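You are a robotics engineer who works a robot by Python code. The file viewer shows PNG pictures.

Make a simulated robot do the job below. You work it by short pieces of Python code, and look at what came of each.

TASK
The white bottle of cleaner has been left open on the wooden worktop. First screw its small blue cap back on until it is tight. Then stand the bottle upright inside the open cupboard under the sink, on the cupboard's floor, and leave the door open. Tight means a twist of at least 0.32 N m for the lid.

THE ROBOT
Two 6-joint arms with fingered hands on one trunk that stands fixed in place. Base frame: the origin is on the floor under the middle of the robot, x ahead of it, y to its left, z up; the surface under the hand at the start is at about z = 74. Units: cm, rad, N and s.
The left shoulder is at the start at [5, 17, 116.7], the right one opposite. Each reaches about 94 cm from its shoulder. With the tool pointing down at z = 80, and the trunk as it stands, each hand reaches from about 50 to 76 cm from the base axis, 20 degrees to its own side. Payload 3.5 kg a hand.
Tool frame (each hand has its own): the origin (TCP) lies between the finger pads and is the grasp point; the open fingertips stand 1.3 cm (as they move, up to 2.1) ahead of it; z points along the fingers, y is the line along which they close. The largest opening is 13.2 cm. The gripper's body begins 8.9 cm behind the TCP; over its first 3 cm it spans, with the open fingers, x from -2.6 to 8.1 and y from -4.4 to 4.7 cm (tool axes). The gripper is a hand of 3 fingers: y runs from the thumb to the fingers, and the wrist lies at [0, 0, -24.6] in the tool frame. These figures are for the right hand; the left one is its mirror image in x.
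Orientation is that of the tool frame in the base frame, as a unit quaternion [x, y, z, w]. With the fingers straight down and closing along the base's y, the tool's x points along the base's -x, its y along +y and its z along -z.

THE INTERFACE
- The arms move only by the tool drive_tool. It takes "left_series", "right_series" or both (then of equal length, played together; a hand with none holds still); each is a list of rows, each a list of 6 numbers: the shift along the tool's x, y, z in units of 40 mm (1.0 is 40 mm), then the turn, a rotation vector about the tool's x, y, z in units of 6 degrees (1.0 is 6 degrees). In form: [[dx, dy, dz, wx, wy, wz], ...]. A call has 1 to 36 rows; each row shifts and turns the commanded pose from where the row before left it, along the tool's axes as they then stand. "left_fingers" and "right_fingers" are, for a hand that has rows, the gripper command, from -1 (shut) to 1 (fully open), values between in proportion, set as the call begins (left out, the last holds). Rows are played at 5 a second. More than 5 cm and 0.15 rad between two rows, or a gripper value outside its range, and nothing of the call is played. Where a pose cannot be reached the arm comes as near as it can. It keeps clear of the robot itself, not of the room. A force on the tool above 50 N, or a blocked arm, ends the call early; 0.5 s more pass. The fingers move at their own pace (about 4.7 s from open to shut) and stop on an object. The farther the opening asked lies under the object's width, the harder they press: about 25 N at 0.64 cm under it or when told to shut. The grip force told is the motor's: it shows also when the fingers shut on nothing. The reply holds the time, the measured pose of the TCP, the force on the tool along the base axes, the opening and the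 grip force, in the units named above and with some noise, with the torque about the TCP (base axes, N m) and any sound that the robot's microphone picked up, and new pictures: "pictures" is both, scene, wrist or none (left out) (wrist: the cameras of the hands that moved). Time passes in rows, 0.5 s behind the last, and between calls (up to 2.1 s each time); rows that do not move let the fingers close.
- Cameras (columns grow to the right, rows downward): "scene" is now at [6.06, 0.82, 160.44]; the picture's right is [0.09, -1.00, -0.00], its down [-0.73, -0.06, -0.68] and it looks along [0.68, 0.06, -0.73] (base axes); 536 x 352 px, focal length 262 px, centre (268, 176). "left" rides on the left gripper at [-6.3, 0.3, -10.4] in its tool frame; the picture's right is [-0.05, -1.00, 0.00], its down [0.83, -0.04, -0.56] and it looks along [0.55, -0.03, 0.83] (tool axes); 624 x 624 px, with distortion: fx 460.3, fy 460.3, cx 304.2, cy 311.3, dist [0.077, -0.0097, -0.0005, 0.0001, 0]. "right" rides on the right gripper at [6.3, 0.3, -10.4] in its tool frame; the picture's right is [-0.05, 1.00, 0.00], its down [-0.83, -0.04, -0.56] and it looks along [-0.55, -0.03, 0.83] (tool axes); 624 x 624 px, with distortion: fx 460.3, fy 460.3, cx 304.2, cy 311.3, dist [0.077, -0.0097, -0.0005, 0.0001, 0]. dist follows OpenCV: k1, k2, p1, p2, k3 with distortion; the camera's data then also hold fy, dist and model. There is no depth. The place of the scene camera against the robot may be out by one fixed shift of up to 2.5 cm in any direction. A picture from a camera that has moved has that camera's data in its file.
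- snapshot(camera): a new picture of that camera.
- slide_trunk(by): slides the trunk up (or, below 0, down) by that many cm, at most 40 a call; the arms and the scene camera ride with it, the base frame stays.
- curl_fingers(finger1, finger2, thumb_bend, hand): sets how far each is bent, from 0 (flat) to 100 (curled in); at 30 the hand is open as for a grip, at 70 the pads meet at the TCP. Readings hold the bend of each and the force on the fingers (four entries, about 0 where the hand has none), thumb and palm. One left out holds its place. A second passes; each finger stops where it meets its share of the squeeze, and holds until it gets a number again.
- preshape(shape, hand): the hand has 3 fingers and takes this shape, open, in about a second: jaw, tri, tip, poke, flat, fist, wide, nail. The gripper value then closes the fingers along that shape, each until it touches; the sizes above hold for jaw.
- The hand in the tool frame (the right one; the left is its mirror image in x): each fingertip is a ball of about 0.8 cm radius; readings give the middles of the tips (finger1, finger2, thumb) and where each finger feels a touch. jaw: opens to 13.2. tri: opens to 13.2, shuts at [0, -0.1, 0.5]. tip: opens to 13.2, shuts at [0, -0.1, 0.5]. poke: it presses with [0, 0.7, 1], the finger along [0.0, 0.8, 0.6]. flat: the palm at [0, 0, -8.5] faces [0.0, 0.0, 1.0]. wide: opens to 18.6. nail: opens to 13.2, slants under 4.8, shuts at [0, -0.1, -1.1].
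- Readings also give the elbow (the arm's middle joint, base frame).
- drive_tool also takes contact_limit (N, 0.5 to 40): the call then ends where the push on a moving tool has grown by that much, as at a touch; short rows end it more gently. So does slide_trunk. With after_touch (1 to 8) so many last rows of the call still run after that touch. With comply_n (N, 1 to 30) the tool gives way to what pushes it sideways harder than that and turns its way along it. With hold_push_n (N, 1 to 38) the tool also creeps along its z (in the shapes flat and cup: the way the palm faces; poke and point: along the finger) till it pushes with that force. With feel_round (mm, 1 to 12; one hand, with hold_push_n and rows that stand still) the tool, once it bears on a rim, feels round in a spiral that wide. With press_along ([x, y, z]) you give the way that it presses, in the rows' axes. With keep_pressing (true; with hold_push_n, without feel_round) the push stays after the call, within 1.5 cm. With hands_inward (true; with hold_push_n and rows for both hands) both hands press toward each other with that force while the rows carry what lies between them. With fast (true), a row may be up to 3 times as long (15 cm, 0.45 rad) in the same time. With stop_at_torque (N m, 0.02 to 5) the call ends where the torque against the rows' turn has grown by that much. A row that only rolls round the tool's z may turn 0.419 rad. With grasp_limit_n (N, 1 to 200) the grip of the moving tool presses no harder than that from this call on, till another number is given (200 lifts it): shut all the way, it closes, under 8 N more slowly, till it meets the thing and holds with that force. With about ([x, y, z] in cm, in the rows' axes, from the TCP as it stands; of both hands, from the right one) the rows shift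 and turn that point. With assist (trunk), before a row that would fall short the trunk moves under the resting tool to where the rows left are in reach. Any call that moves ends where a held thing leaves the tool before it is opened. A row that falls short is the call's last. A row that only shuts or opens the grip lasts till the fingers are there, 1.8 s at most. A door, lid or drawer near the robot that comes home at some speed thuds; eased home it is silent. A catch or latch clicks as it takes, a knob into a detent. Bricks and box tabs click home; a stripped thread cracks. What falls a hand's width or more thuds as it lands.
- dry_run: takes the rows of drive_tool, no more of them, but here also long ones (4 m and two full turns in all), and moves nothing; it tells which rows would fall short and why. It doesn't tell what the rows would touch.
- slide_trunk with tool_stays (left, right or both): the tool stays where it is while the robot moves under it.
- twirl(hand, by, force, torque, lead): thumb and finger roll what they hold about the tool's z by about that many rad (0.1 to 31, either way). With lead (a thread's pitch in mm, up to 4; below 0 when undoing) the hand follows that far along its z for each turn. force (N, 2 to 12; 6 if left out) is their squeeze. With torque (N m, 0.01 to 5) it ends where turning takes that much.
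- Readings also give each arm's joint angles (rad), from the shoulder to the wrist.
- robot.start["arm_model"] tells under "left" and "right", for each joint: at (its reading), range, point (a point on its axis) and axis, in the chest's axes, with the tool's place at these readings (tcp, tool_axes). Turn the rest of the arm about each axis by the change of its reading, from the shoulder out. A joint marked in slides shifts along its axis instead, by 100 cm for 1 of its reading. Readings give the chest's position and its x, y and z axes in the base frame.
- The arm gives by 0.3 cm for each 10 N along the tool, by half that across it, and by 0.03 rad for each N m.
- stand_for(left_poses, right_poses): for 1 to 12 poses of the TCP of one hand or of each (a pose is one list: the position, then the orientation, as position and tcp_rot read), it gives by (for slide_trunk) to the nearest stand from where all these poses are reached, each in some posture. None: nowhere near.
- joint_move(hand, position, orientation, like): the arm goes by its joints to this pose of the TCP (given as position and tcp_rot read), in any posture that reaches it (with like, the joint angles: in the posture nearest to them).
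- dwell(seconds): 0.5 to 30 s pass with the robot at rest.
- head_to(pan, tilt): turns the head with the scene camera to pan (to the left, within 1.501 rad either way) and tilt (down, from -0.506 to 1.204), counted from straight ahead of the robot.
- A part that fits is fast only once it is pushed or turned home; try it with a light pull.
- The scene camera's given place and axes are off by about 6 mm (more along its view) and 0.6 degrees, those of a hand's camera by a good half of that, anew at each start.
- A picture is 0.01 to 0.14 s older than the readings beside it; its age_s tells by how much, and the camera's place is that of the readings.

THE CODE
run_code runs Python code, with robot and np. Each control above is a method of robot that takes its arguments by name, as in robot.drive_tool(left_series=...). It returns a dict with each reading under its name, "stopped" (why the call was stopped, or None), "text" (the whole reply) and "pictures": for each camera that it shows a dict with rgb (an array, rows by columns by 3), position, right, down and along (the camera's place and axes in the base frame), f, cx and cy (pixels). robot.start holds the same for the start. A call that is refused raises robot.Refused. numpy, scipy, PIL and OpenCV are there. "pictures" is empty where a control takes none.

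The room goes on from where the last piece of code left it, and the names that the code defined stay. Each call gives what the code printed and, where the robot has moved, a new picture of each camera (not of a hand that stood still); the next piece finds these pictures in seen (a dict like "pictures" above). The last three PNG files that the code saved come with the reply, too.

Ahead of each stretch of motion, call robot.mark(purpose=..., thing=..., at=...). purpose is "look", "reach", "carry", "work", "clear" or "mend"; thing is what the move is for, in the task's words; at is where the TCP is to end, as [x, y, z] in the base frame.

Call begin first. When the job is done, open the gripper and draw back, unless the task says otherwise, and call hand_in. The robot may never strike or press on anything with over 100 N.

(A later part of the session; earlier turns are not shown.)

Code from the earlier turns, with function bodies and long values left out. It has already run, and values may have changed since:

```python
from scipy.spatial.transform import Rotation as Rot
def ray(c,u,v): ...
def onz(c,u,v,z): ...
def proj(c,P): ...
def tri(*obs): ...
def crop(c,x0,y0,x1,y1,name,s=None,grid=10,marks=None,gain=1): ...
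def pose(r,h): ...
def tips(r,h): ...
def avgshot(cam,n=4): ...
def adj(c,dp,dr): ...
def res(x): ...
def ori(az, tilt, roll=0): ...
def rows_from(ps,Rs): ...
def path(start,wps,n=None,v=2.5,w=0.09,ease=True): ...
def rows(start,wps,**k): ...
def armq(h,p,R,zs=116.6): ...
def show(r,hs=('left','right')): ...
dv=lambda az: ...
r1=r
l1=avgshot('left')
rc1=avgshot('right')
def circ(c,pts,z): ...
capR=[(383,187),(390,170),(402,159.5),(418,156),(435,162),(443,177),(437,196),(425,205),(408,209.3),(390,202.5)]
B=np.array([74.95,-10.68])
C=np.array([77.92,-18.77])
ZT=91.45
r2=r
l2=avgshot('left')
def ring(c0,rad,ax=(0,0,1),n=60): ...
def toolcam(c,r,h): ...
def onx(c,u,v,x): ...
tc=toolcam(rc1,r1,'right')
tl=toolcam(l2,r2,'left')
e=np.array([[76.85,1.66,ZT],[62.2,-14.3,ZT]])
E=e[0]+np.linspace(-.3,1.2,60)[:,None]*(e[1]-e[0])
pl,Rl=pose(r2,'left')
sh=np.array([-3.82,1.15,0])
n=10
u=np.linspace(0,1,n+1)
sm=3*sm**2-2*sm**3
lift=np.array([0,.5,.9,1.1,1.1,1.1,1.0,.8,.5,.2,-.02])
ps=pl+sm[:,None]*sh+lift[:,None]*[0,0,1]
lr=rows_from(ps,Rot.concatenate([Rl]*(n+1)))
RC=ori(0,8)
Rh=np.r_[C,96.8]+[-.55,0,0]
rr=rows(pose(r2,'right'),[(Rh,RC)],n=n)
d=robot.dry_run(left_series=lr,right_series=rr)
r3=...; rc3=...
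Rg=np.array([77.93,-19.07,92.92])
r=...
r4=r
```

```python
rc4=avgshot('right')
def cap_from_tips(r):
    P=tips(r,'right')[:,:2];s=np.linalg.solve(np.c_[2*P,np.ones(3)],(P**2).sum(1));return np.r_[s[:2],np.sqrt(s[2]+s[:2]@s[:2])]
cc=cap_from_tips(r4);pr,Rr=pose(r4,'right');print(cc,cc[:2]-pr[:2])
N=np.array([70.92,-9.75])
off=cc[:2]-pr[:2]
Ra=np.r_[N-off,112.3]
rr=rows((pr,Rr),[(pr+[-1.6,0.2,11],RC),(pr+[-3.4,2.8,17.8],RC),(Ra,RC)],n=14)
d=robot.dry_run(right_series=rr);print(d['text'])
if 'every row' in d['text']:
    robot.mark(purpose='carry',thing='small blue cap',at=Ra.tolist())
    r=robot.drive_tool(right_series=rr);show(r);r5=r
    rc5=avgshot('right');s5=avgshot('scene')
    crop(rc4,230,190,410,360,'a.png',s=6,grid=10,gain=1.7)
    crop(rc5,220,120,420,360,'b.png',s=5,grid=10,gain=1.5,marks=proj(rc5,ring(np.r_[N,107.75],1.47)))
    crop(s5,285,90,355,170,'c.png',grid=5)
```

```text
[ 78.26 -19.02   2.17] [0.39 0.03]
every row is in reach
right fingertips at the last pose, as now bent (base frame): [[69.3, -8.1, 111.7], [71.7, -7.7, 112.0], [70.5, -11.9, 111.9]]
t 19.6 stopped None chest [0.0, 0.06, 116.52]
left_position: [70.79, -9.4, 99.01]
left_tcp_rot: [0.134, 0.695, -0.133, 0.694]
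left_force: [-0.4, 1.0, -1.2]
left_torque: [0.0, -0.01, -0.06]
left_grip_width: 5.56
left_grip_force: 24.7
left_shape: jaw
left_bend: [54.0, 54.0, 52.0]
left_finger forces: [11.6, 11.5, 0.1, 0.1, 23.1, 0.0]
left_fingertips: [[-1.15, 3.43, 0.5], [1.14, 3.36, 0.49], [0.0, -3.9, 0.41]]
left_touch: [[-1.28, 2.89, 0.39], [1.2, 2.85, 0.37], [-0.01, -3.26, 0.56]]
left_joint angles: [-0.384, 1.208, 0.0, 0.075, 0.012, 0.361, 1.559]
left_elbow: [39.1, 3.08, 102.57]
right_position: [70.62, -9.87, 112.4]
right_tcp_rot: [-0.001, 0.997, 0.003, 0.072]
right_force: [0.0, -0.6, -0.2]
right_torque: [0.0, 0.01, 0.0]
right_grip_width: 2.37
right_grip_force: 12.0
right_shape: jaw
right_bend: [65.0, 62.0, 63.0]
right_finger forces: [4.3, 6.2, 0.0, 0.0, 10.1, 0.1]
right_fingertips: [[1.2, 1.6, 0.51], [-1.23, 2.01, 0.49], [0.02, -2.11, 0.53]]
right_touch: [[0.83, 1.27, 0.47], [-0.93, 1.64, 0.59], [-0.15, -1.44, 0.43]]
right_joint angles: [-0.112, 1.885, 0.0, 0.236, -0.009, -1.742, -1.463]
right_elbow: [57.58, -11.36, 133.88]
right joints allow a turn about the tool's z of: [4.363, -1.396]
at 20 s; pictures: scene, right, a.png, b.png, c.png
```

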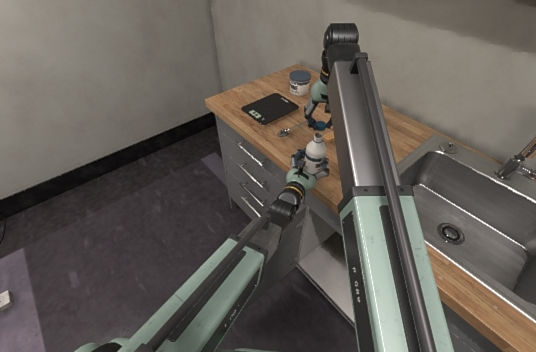

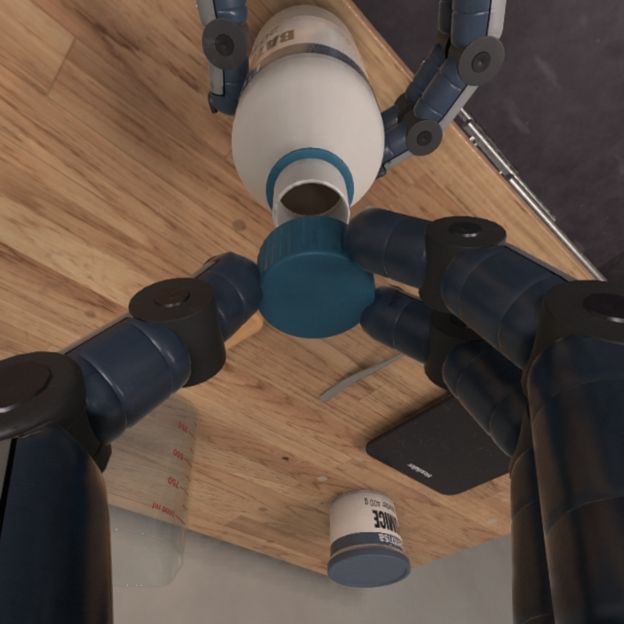

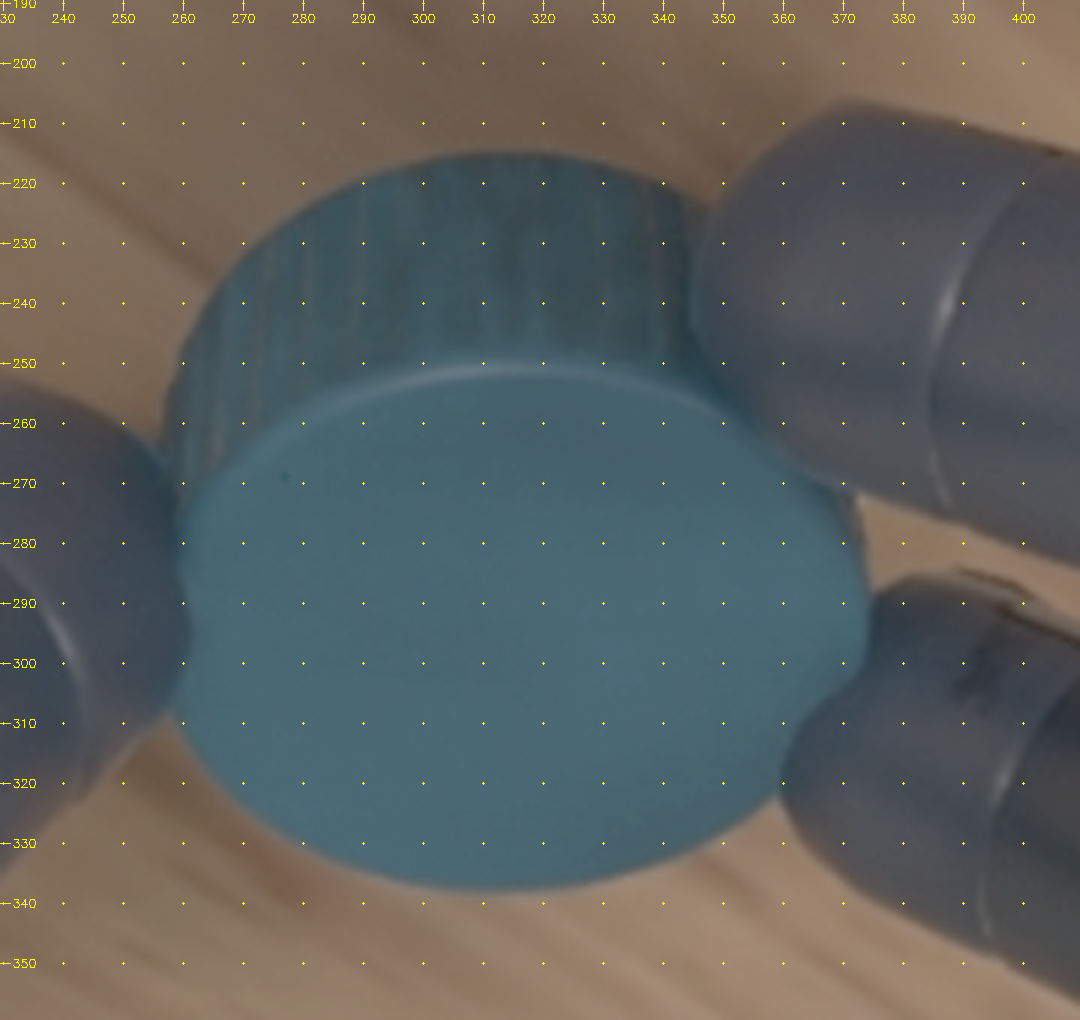

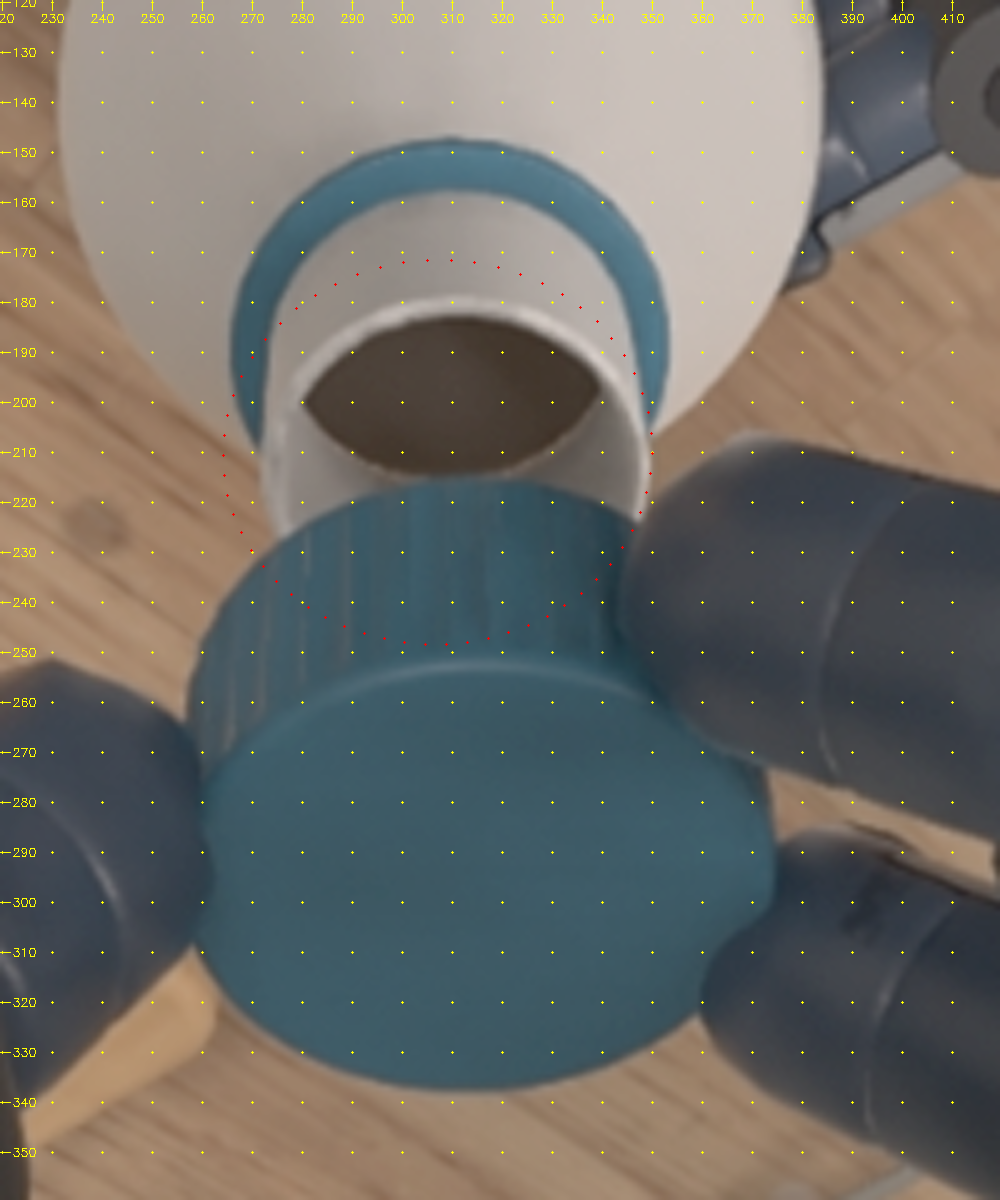

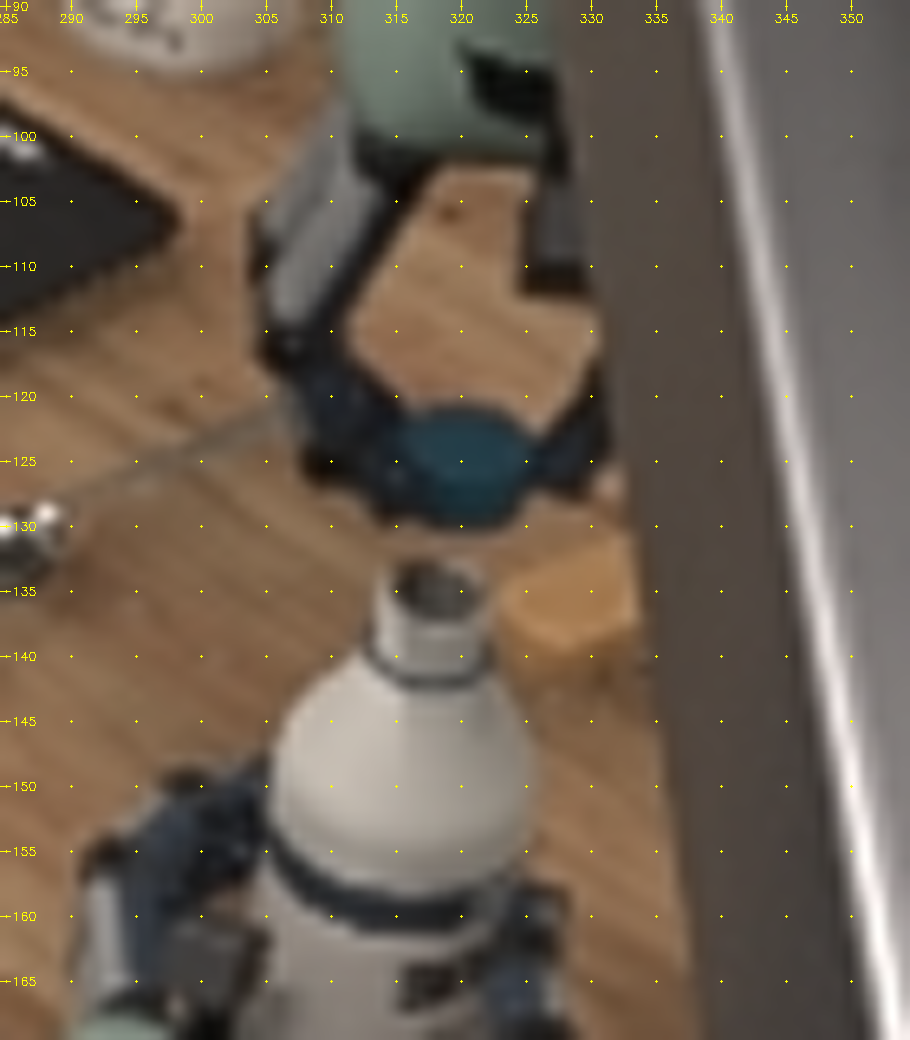

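```python
ct=[(259,310),(268,323.5),(285,333.5),(312,338),(338,334),(356,325),(374.3,295)]
cb=[(257,260),(262,244),(275,228),(292,218.5),(314,215.3),(332,217.5),(344,222.5)]
for z in(112.3,112.5,112.7):print('captop',z,circ(rc5,ct,z),'bot',circ(rc5,cb,z-1.45))
nk=[(273.5,224),(272,212),(276,198),(290,184.5),(311,178.7),(332,183.3),(345,196),(349.3,210),(348,222)]
for z in(107.4,107.7,108):print('neck',z,circ(rc5,nk,z))
col=[(268,202),(265.5,188),(270,170),(285,153.5),(309,147),(333,152.5),(348,167),(353.5,185),(351.5,200)]
for z in(105.7,106,106.3):print('collar',z,circ(rc5,col,z))
# neck in the earlier left picture, at the known axis
for u,v in [(288.7,87.5),(357.7,91.7),(279,134),(360,139)]:
    o_,d_=ray(l1,u,v);a=dv(-21.5);p=o_+d_*((np.r_[B,0]-o_)@a)/(d_@a);print(p)
print('body',circ(rc5,[(231.5,137),(236,165),(250,193),(265,207),(357,202),(373,180),(382,158),(384.5,135)],102.2))
print(rc5['position'],pose(r5,'right')[0])
```

```text
captop 112.3 [70.86 -9.64  1.62] bot [70.85 -9.64  1.62]
captop 112.5 [70.69 -9.64  1.58] bot [70.71 -9.64  1.59]
captop 112.7 [70.52 -9.64  1.55] bot [70.56 -9.64  1.56]
neck 107.4 [71.24 -9.63  1.37]
neck 107.7 [71.06 -9.63  1.34]
neck 108 [70.89 -9.63  1.31]
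collar 105.7 [71.17 -9.63  1.67]
collar 106 [71.02 -9.63  1.64]
collar 106.3 [70.86 -9.63  1.61]
[ 75.42  -9.49 107.71]
[ 74.48 -11.87 107.7 ]
[ 75.54  -9.18 106.08]
[ 74.37 -12.14 106.06]
body [71.2  -9.61  3.28]
[ 62.85  -9.65 121.83] [ 70.62  -9.87 112.4 ]
at 20 s; pictures: none, as the robot has not moved
```

```python
p5,R5=pose(r5,'right')
# the commanded pose was Ra/RC; shift from it
tg=p5+[0.33,0,-2.9]
robot.mark(purpose='carry',thing='small blue cap',at=(tg+[0,0,-1.2]).tolist())
r=robot.drive_tool(right_series=rows((p5,R5),[(tg,R5)],n=4));show(r,['right']);r6=r
rc6=avgshot('right');s6=avgshot('scene')
crop(rc6,220,140,420,360,'b.png',s=5,grid=10,gain=1.5)
crop(s6,295,110,345,160,'c.png',grid=5)
```

```text
t 20.9 stopped None chest [0.0, 0.05, 116.52]
right_position: [70.87, -9.78, 109.61]
right_tcp_rot: [-0.001, 0.997, 0.004, 0.071]
right_force: [0.1, 0.1, 0.8]
right_torque: [-0.02, 0.0, 0.02]
right_grip_width: 2.37
right_grip_force: 12.0
right_shape: jaw
right_bend: [65.0, 62.0, 63.0]
right_finger forces: [4.3, 6.6, 0.1, 0.0, 10.4, 0.0]
right_fingertips: [[1.2, 1.6, 0.51], [-1.23, 2.01, 0.49], [0.02, -2.11, 0.53]]
right_touch: [[0.72, 1.37, 0.44], [-0.94, 1.56, 0.54], [0.01, -1.33, 0.41]]
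right_joint angles: [-0.112, 1.841, 0.0, 0.23, -0.007, -1.698, -1.461]
right_elbow: [57.59, -11.06, 131.27]
right joints allow a turn about the tool's z of: [4.363, -1.396]
at 21 s; pictures: scene, right, b.png, c.png
```

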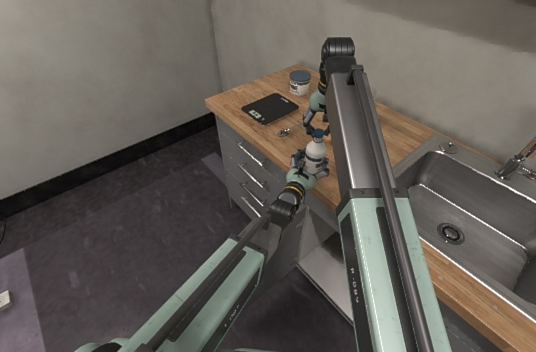

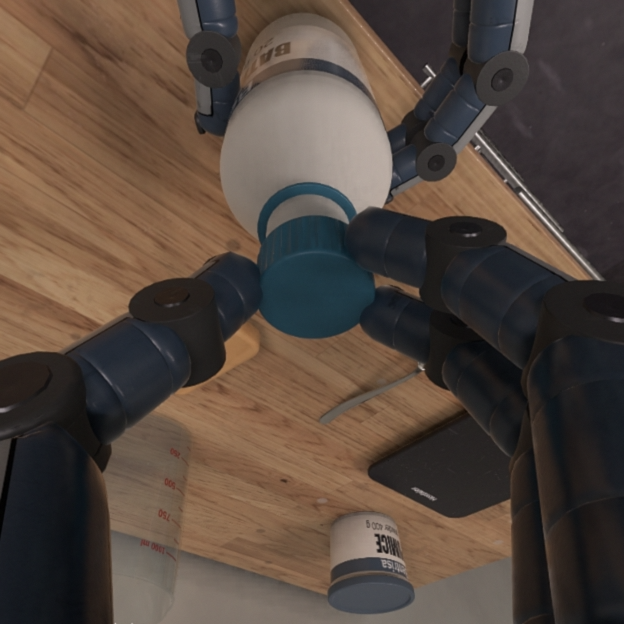

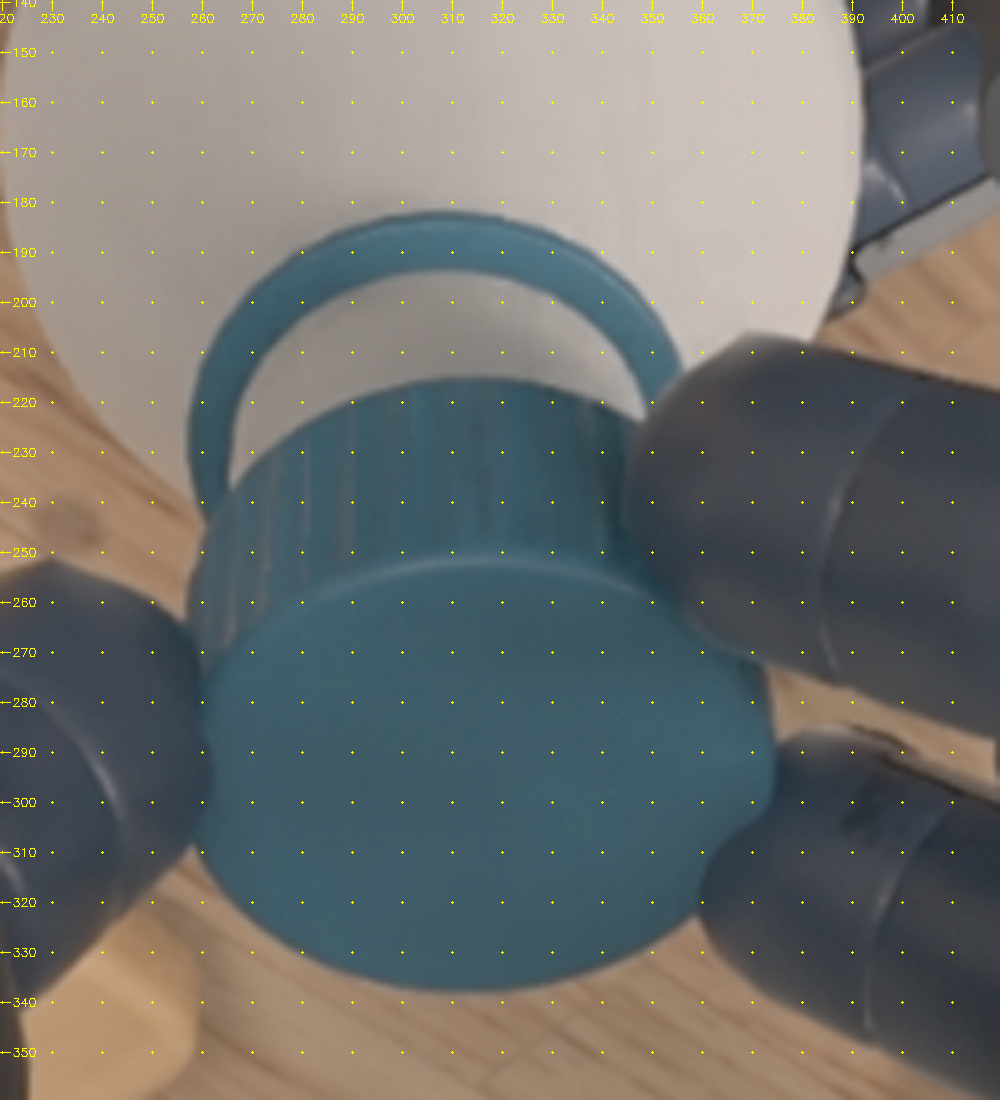

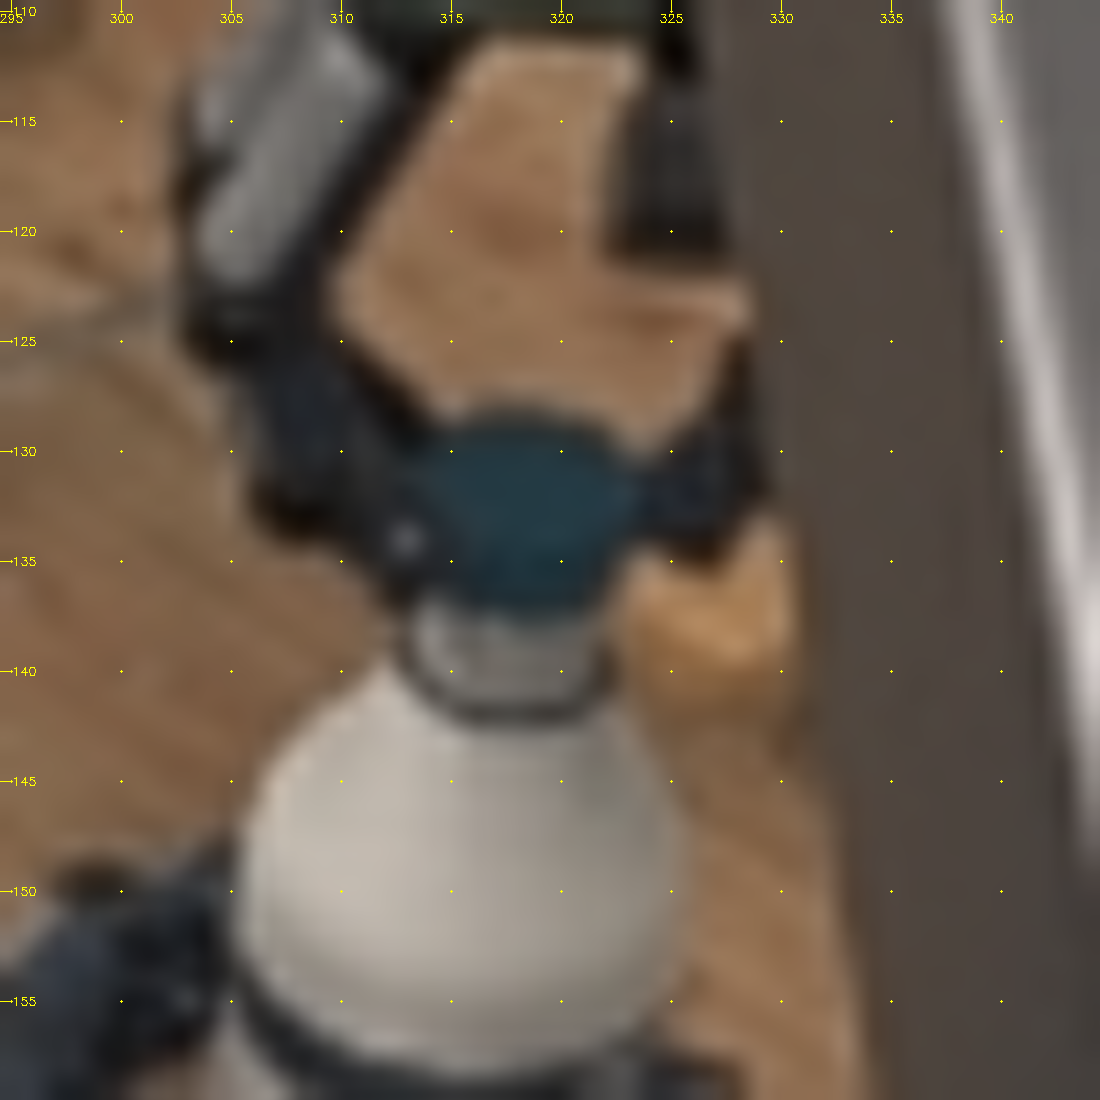

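```python
col6=[(259,240),(257,226),(262,207),(279,190),(308,181.8),(333,187),(348,199),(356,212)]
for z in(105.7,106,106.3):print('collar',z,circ(rc6,col6,z),circ(rc5,col,z))
for z in(109.55,109.75,109.95):print('captop',z,circ(rc6,ct,z),'bot',circ(rc6,cb,z-1.45))
# cap on the table from three right-camera views
c3=[(261,226),(273,254),(307,267),(340,254),(352.5,226)]
for z in(92.7,92.9,93.1):print(z,circ(rc1,capR,z),circ(rc3,c3,z),circ(rc4,ct,z))
```

```text
collar 105.7 [71.1  -9.66  1.67] [71.17 -9.63  1.67]
collar 106 [70.92 -9.66  1.63] [71.02 -9.63  1.64]
collar 106.3 [70.73 -9.65  1.59] [70.86 -9.63  1.61]
captop 109.55 [70.75 -9.55  1.57] bot [70.77 -9.55  1.58]
captop 109.75 [70.58 -9.55  1.54] bot [70.63 -9.55  1.55]
captop 109.95 [70.42 -9.55  1.51] bot [70.48 -9.55  1.53]
92.7 [ 78.08 -18.72   1.6 ] [ 77.99 -18.77   1.55] [ 77.91 -18.78   1.59]
92.9 [ 77.98 -18.79   1.59] [ 77.86 -18.76   1.53] [ 77.74 -18.78   1.55]
93.1 [ 77.89 -18.85   1.58] [ 77.74 -18.76   1.51] [ 77.58 -18.78   1.52]
at 21 s; pictures: none, as the robot has not moved
```

```python
for c,rr_ in((rc1,r1),(rc3,r3),(rc4,r4),(rc5,r5),(rc6,r6)):print(c['position'],toolcam(c,rr_,'right')['position'])
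q=robot.snapshot(camera='right');print(q.keys());print(q['text']);print(q['pictures']['right']['position'])
```

```text
[ 66.68 -26.38 116.38] [  6.33   0.41 -10.5 ]
[ 69.59 -18.51 106.26] [  6.39   0.31 -10.22]
[ 70.09 -18.71 102.05] [  6.41   0.33 -10.25]
[ 62.85  -9.65 121.83] [  6.33   0.29 -10.45]
[ 62.96  -9.55 118.83] [  6.52   0.32 -10.25]
dict_keys(['stopped', 'text', 'taken', 'pictures'])
taken
[ 62.96  -9.55 118.83]
at 21 s; pictures: none, as the robot has not moved
```

```python
def rel(R,ds): return [[float(x) for x in R.inv().apply(d)/4]+[0.,0.,0.] for d in ds]
robot.mark(purpose='carry',thing='small blue cap',at=[70.95,-9.9,108.2])
r=robot.drive_tool(right_series=rel(RC,[[.1,-.1,-.1]]+[[0,0,-.17]]*9),contact_limit=3);show(r);r7=r
rc7=avgshot('right')
crop(rc7,220,140,420,360,'b.png',s=5,grid=10,gain=1.5)
```

```text
t 23.1 stopped stopped in row 9 (right hand): the force on the tool changed by as much as was asked; the commanded pose now lies on the row's line, as far along as the tool got chest [-0.01, 0.06, 116.51]
left_position: [70.81, -9.4, 99.03]
left_tcp_rot: [0.134, 0.694, -0.134, 0.694]
left_force: [0.8, 0.7, -0.7]
left_torque: [-0.03, 0.06, -0.01]
left_grip_width: 5.57
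left_grip_force: 25.2
left_shape: jaw
left_bend: [54.0, 54.0, 52.0]
left_finger forces: [12.0, 11.7, 0.1, 0.0, 23.2, 0.1]
left_fingertips: [[-1.15, 3.43, 0.5], [1.14, 3.36, 0.49], [0.0, -3.9, 0.41]]
left_touch: [[-1.18, 2.89, 0.4], [1.07, 2.83, 0.49], [0.0, -3.28, 0.48]]
left_joint angles: [-0.384, 1.21, 0.0, 0.075, 0.012, 0.361, 1.56]
left_elbow: [39.44, 3.31, 102.9]
right_position: [70.89, -9.91, 108.49]
right_tcp_rot: [-0.001, 0.997, 0.004, 0.071]
right_force: [-1.2, -0.4, 1.4]
right_torque: [-0.03, -0.04, 0.01]
right_grip_width: 2.38
right_grip_force: 12.4
right_shape: jaw
right_bend: [65.0, 63.0, 63.0]
right_finger forces: [4.4, 7.6, 0.0, 0.0, 11.4, 0.0]
right_fingertips: [[1.2, 1.6, 0.51], [-1.23, 2.06, 0.45], [0.02, -2.11, 0.53]]
right_touch: [[0.79, 1.28, 0.42], [-0.89, 1.56, 0.47], [0.01, -1.44, 0.33]]
right_joint angles: [-0.11, 1.826, 0.0, 0.229, -0.007, -1.684, -1.463]
right_elbow: [57.83, -11.23, 130.36]
right joints allow a turn about the tool's z of: [4.363, -1.396]
stopped in row 9 (right hand): the force on the tool changed by as much as was asked; the commanded pose now lies on the row's line, as far along as the tool got
at 23 s; pictures: scene, right, left, b.png
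```

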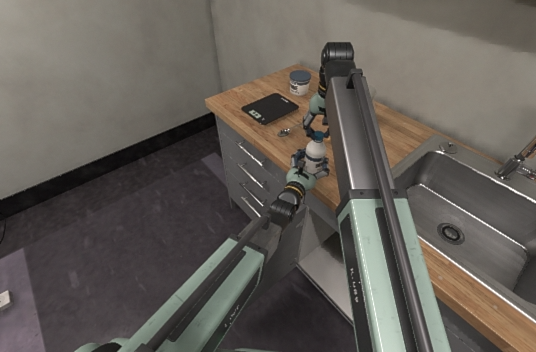

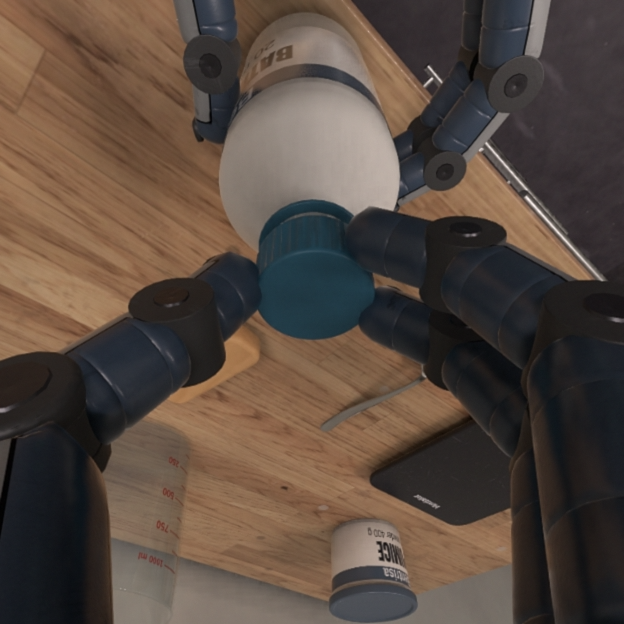

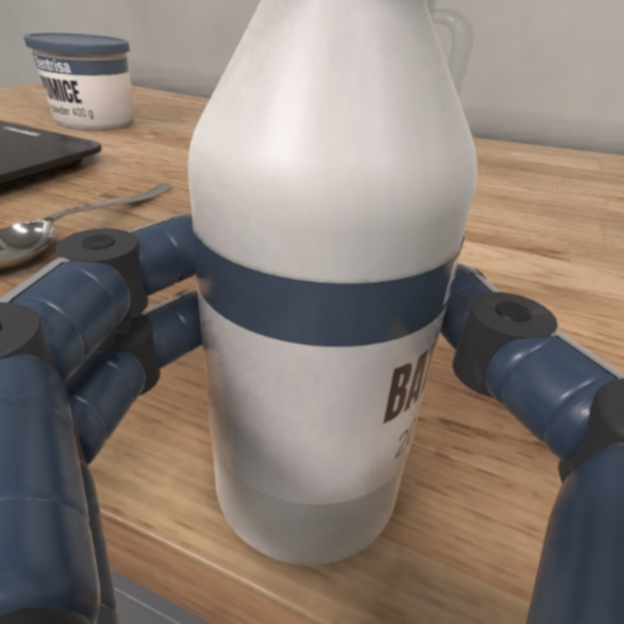

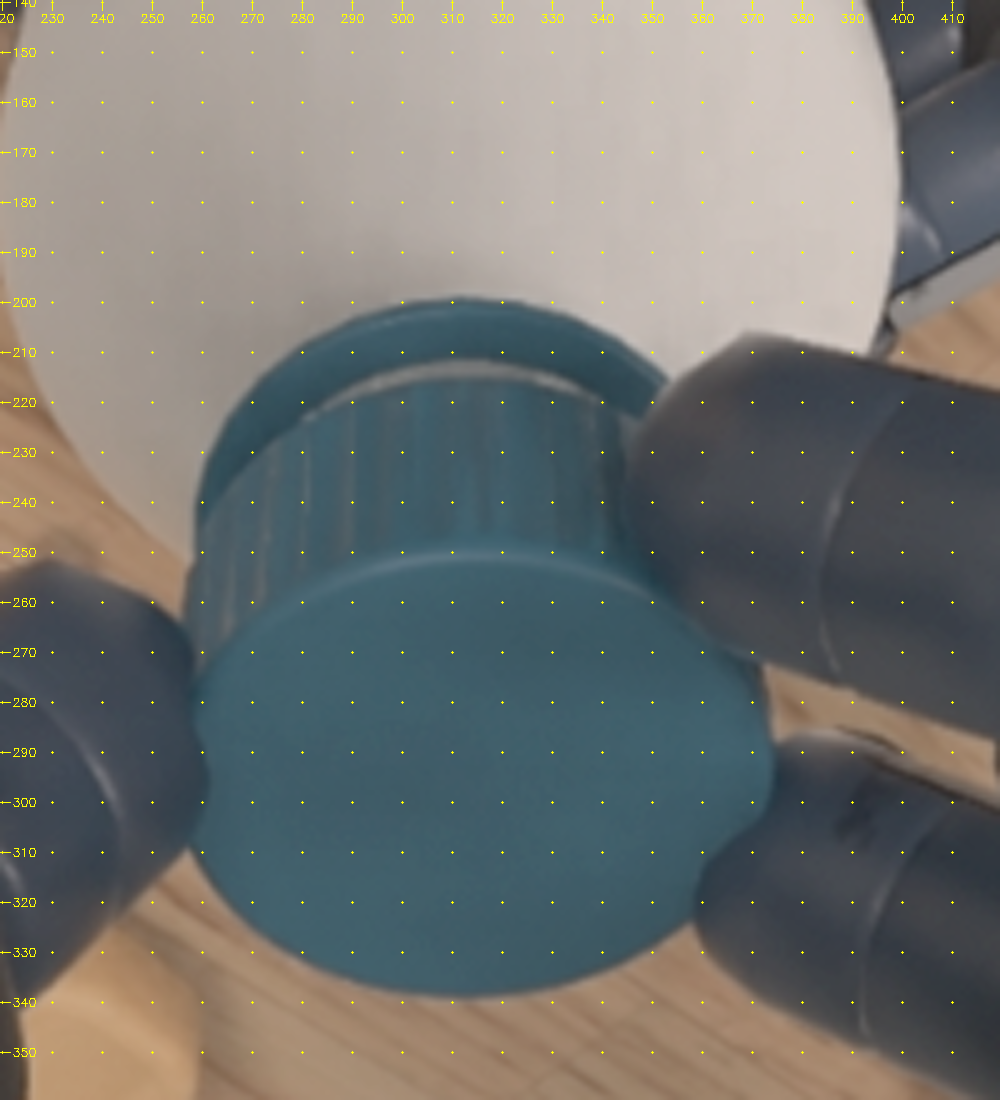

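```python
ax=RC.inv().apply([0,0,-1]);ab=RC.inv().apply([0.33,0.03,-0.5])
rr=[[0,0,0]+[float(x) for x in ax*8.3/6]]*12
try: print(robot.dry_run(right_series=rr,about=ab.tolist())['text'])
except Exception as e: print(e);print(robot.dry_run(right_series=rr)['text'])
robot.mark(purpose='work',thing='small blue cap',at=[71.3,-9.5,108.3])
r=robot.drive_tool(right_series=rr,about=ab.tolist(),hold_push_n=3,press_along=ax.tolist(),stop_at_torque=0.2);show(r);r8=r
rc8=avgshot('right')
crop(rc8,220,140,420,360,'b.png',s=5,grid=10,gain=1.5)
```

```text
every row is in reach
right fingertips at the last pose, as now bent (base frame): [[73.1, -8.7, 107.9], [73.0, -11.1, 108.2], [69.2, -9.2, 108.1]]
t 26.1 stopped None chest [-0.02, 0.06, 116.52]
left_position: [70.85, -9.43, 99.03]
left_tcp_rot: [0.134, 0.695, -0.134, 0.694]
left_force: [1.4, -0.1, -1.4]
left_torque: [0.01, 0.01, -0.04]
left_grip_width: 5.57
left_grip_force: 24.5
left_shape: jaw
left_bend: [54.0, 54.0, 52.0]
left_finger forces: [11.7, 11.9, 0.0, 0.1, 23.3, 0.0]
left_fingertips: [[-1.15, 3.43, 0.5], [1.14, 3.36, 0.49], [0.0, -3.9, 0.41]]
left_touch: [[-1.26, 2.87, 0.37], [1.11, 2.93, 0.4], [-0.04, -3.26, 0.53]]
left_joint angles: [-0.384, 1.21, 0.0, 0.077, 0.009, 0.36, 1.562]
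left_elbow: [39.61, 2.9, 102.82]
right_position: [71.29, -9.47, 108.37]
right_tcp_rot: [0.764, 0.642, -0.052, 0.046]
right_force: [-0.9, 0.4, 3.6]
right_torque: [0.02, 0.01, 0.02]
right_grip_width: 2.36
right_grip_force: 12.4
right_shape: jaw
right_bend: [65.0, 63.0, 63.0]
right_finger forces: [3.8, 7.3, 0.0, 0.0, 11.4, 0.1]
right_fingertips: [[1.19, 1.57, 0.51], [-1.19, 2.05, 0.45], [0.02, -2.11, 0.53]]
right_touch: [[0.79, 1.18, 0.35], [-1.03, 1.47, 0.45], [-0.07, -1.45, 0.42]]
right_joint angles: [-0.162, 1.806, 0.0, 0.276, -0.138, -1.845, 0.3]
right_elbow: [61.88, -7.23, 130.68]
right joints allow a turn about the tool's z of: [2.618, -3.316]
at 26 s; pictures: scene, right, left, b.png
```

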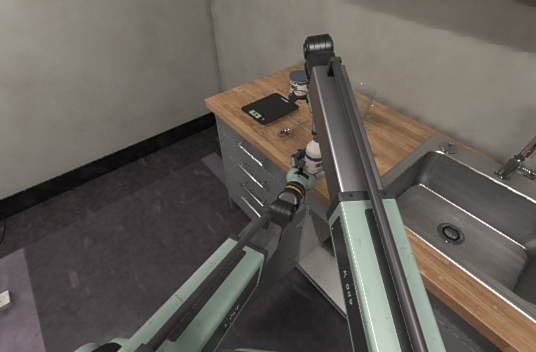

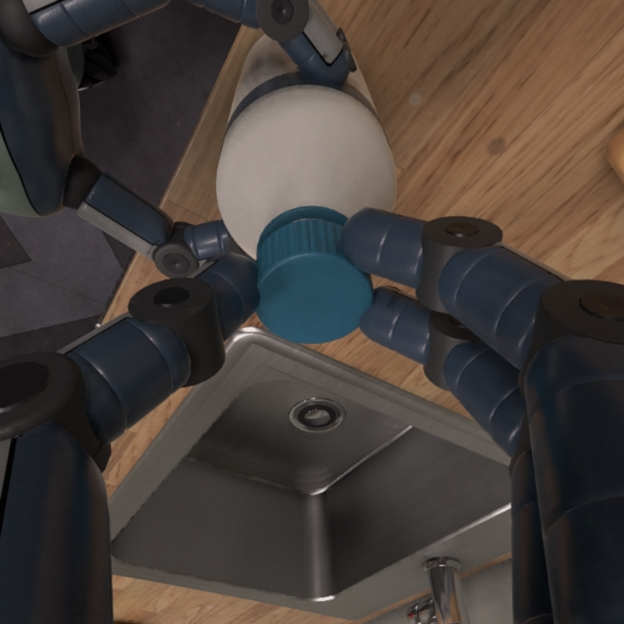

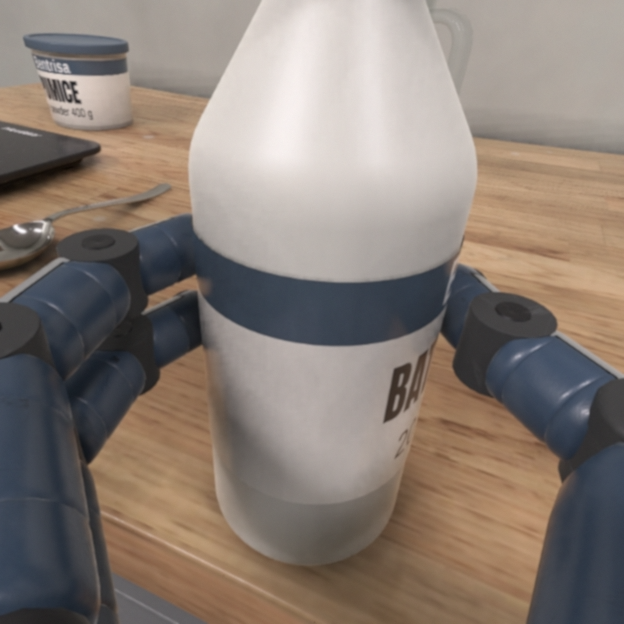

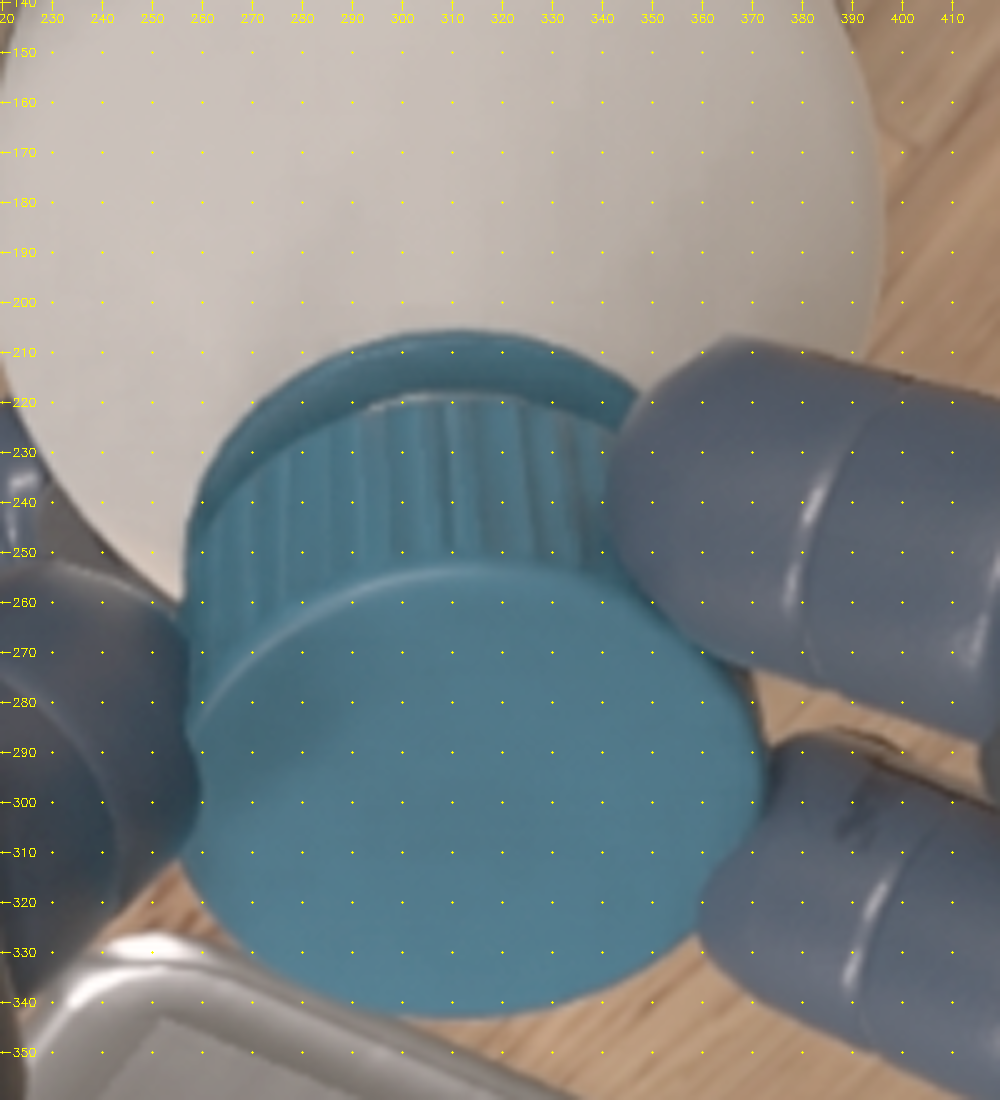

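```python
c7,c8=cap_from_tips(r7),cap_from_tips(r8);print(c7,c8)
CC=(c7[:2]+c8[:2])/2
p8,R8=pose(r8,'right')
Rn=ori(80,0)
pn=np.r_[CC,108.25]-Rn.apply([0,0.05,0]);print(pn)
a=rows((p8,R8),[(pn,ori(-82,0))],n=3,ease=False)
rr=[[0.]*6]+a+[[0,0,0,0,0,-x/6] for x in (15,21,23,23,23,23,21,13)]
d=robot.dry_run(right_series=rr);print(d['text'])
if 'every row' in d['text']:
    robot.mark(purpose='reach',thing='small blue cap',at=pn.tolist())
    r=robot.drive_tool(right_series=rr,right_fingers=-0.33);show(r,['right']);r9=r
    rc9=avgshot('right')
    crop(rc9,200,170,440,380,'b.png',s=5,grid=10,gain=1.5)
```

```text
[71.31 -9.86  2.19] [71.25 -9.9   2.17]
[ 71.33  -9.89 108.25]
every row is in reach
right fingertips at the last pose, as now bent (base frame): [[69.5, -10.8, 107.7], [69.4, -8.4, 107.7], [73.3, -10.3, 107.8]]
t 29.9 stopped None chest [0.01, 0.05, 116.52]
right_position: [71.29, -9.94, 108.14]
right_tcp_rot: [-0.645, 0.765, 0.001, 0.001]
right_force: [0.0, 0.2, -0.6]
right_torque: [0.04, -0.04, -0.01]
right_grip_width: 4.44
right_grip_force: 0.1
right_shape: jaw
right_bend: [57.0, 57.0, 57.0]
right_finger forces: [0.0, 0.0, 0.0, 0.0, 0.1, 0.0]
right_fingertips: [[1.18, 3.02, 0.51], [-1.2, 2.96, 0.46], [-0.02, -3.11, 0.38]]
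right_joint angles: [-0.105, 1.81, 0.0, 0.265, 0.003, -1.81, -2.868]
right_elbow: [61.58, -11.06, 130.49]
right joints allow a turn about the tool's z of: [5.76, 0.0]
at 30 s; pictures: scene, right, left, b.png
```

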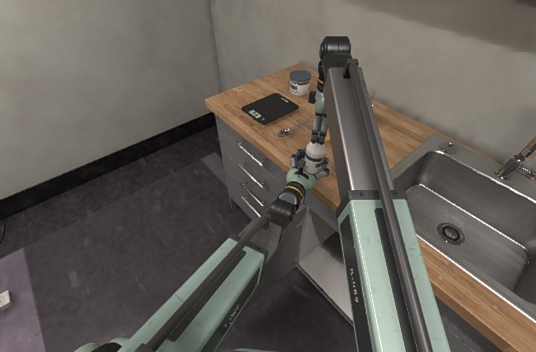

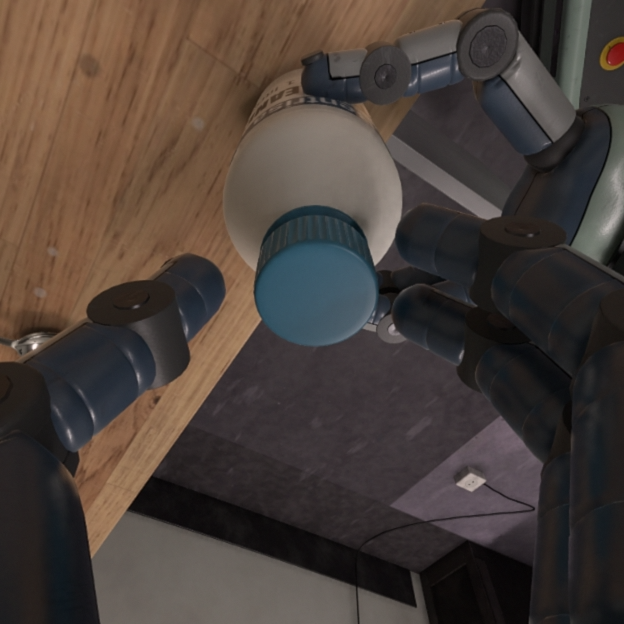

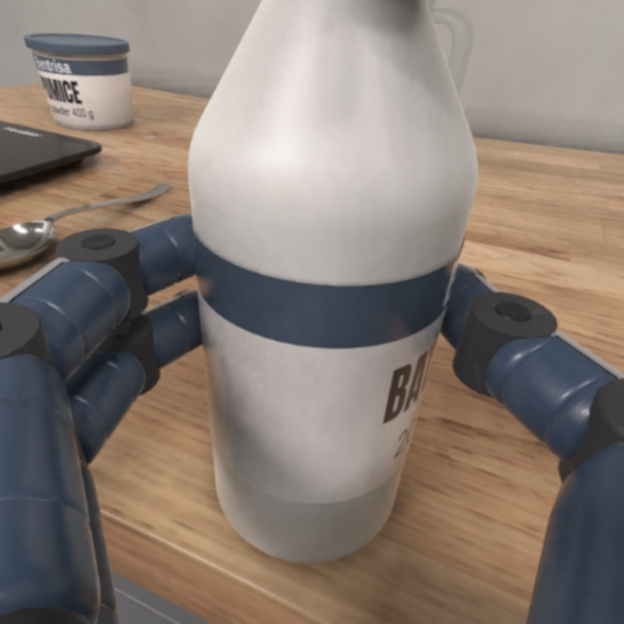

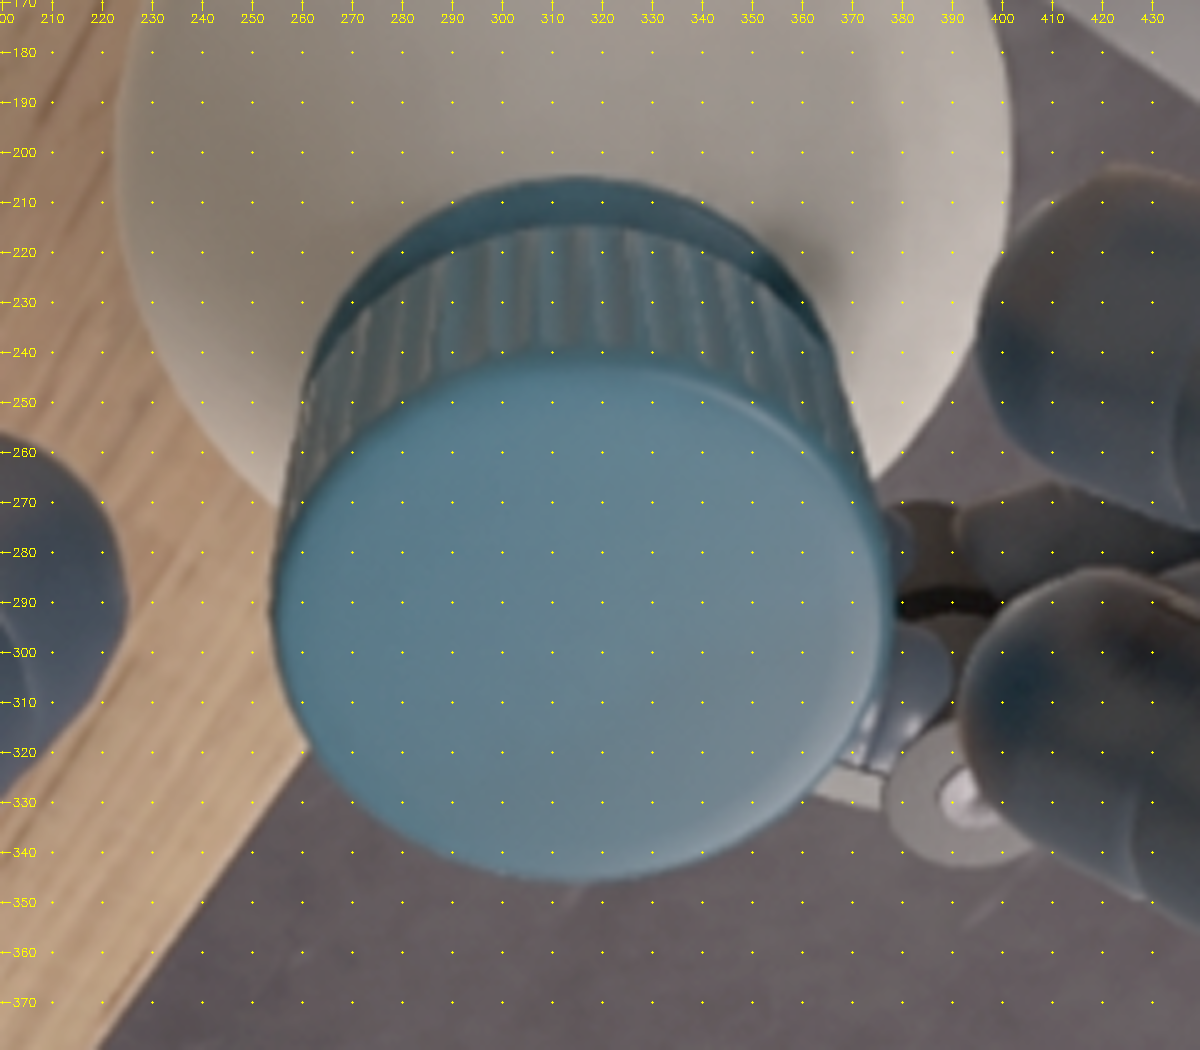

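```python
robot.mark(purpose='work',thing='small blue cap',at=[71.3,-9.9,108.0])
r=robot.drive_tool(right_series=[[0]*6]*2,right_fingers=-1,grasp_limit_n=18);show(r,['right'])
p,R=pose(r,'right');c=cap_from_tips(r);ab=R.inv().apply(np.r_[c[:2]-p[:2],-.5]);print(c,ab)
if np.linalg.norm(ab[:2])<.5 and r['right_grip_width']>1.8:
    r=robot.drive_tool(right_series=[[0,0,0,0,0,8.4/6]]*36,about=ab.tolist(),hold_push_n=3,stop_at_torque=0.15);show(r)
r10=r
```

```text
t 31.9 stopped None chest [0.01, 0.05, 116.52]
right_position: [71.3, -9.94, 108.13]
right_tcp_rot: [-0.644, 0.765, 0.001, 0.001]
right_force: [0.2, 0.1, -0.2]
right_mean force: [0.29, -0.09, 0.05]
right_torque: [0.02, -0.02, 0.0]
right_grip_width: 2.36
right_grip_force: 15.4
right_shape: jaw
right_bend: [63.0, 62.0, 64.0]
right_finger forces: [6.2, 7.2, 0.0, 0.0, 13.3, 0.0]
right_fingertips: [[1.15, 2.01, 0.51], [-1.22, 2.09, 0.5], [-0.01, -1.87, 0.39]]
right_touch: [[0.88, 1.62, 0.51], [-0.88, 1.61, 0.46], [0.04, -1.3, 0.47]]
right_joint angles: [-0.105, 1.81, 0.0, 0.265, 0.003, -1.81, -2.864]
right_elbow: [61.58, -11.06, 130.49]
right joints allow a turn about the tool's z of: [5.76, 0.0]
[71.05 -9.8   2.14] [-0.1   0.27  0.5 ]
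t 36.5 stopped stopped in row 21 (right hand): the torque grew by the amount asked; the commanded pose is now the measured one chest [0.0, 0.05, 116.51]
left_position: [70.77, -9.45, 99.01]
left_tcp_rot: [0.136, 0.694, -0.137, 0.694]
left_force: [-0.6, 0.3, -1.1]
left_torque: [0.0, -0.01, -0.11]
left_grip_width: 5.57
left_grip_force: 24.9
left_shape: jaw
left_bend: [54.0, 54.0, 52.0]
left_finger forces: [11.8, 11.6, 0.0, 0.0, 23.2, 0.1]
left_fingertips: [[-1.15, 3.43, 0.5], [1.14, 3.36, 0.49], [0.0, -3.9, 0.41]]
left_touch: [[-1.22, 2.93, 0.4], [1.21, 2.91, 0.37], [0.03, -3.3, 0.57]]
left_joint angles: [-0.382, 1.21, 0.0, 0.075, -0.016, 0.361, 1.585]
left_elbow: [39.11, 3.14, 102.53]
right_position: [70.74, -9.87, 107.91]
right_tcp_rot: [0.636, 0.772, 0.004, -0.001]
right_force: [1.1, -0.7, 0.9]
right_torque: [-0.02, -0.03, 0.09]
right_grip_width: 2.38
right_grip_force: 17.7
right_shape: jaw
right_bend: [63.0, 63.0, 64.0]
right_finger forces: [9.2, 9.5, 0.1, 0.0, 16.7, 0.0]
right_fingertips: [[1.21, 1.89, 0.52], [-1.22, 2.09, 0.5], [-0.01, -1.87, 0.39]]
right_touch: [[0.84, 1.51, 0.4], [-0.9, 1.6, 0.42], [-0.06, -1.33, 0.25]]
right_joint angles: [-0.108, 1.808, 0.0, 0.26, 0.005, -1.805, -0.082]
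right_elbow: [60.87, -10.92, 130.32]
right joints allow a turn about the tool's z of: [2.967, -2.793]
stopped in row 21 (right hand): the torque grew by the amount asked; the commanded pose is now the measured one
at 36 s; pictures: scene, right, left
```

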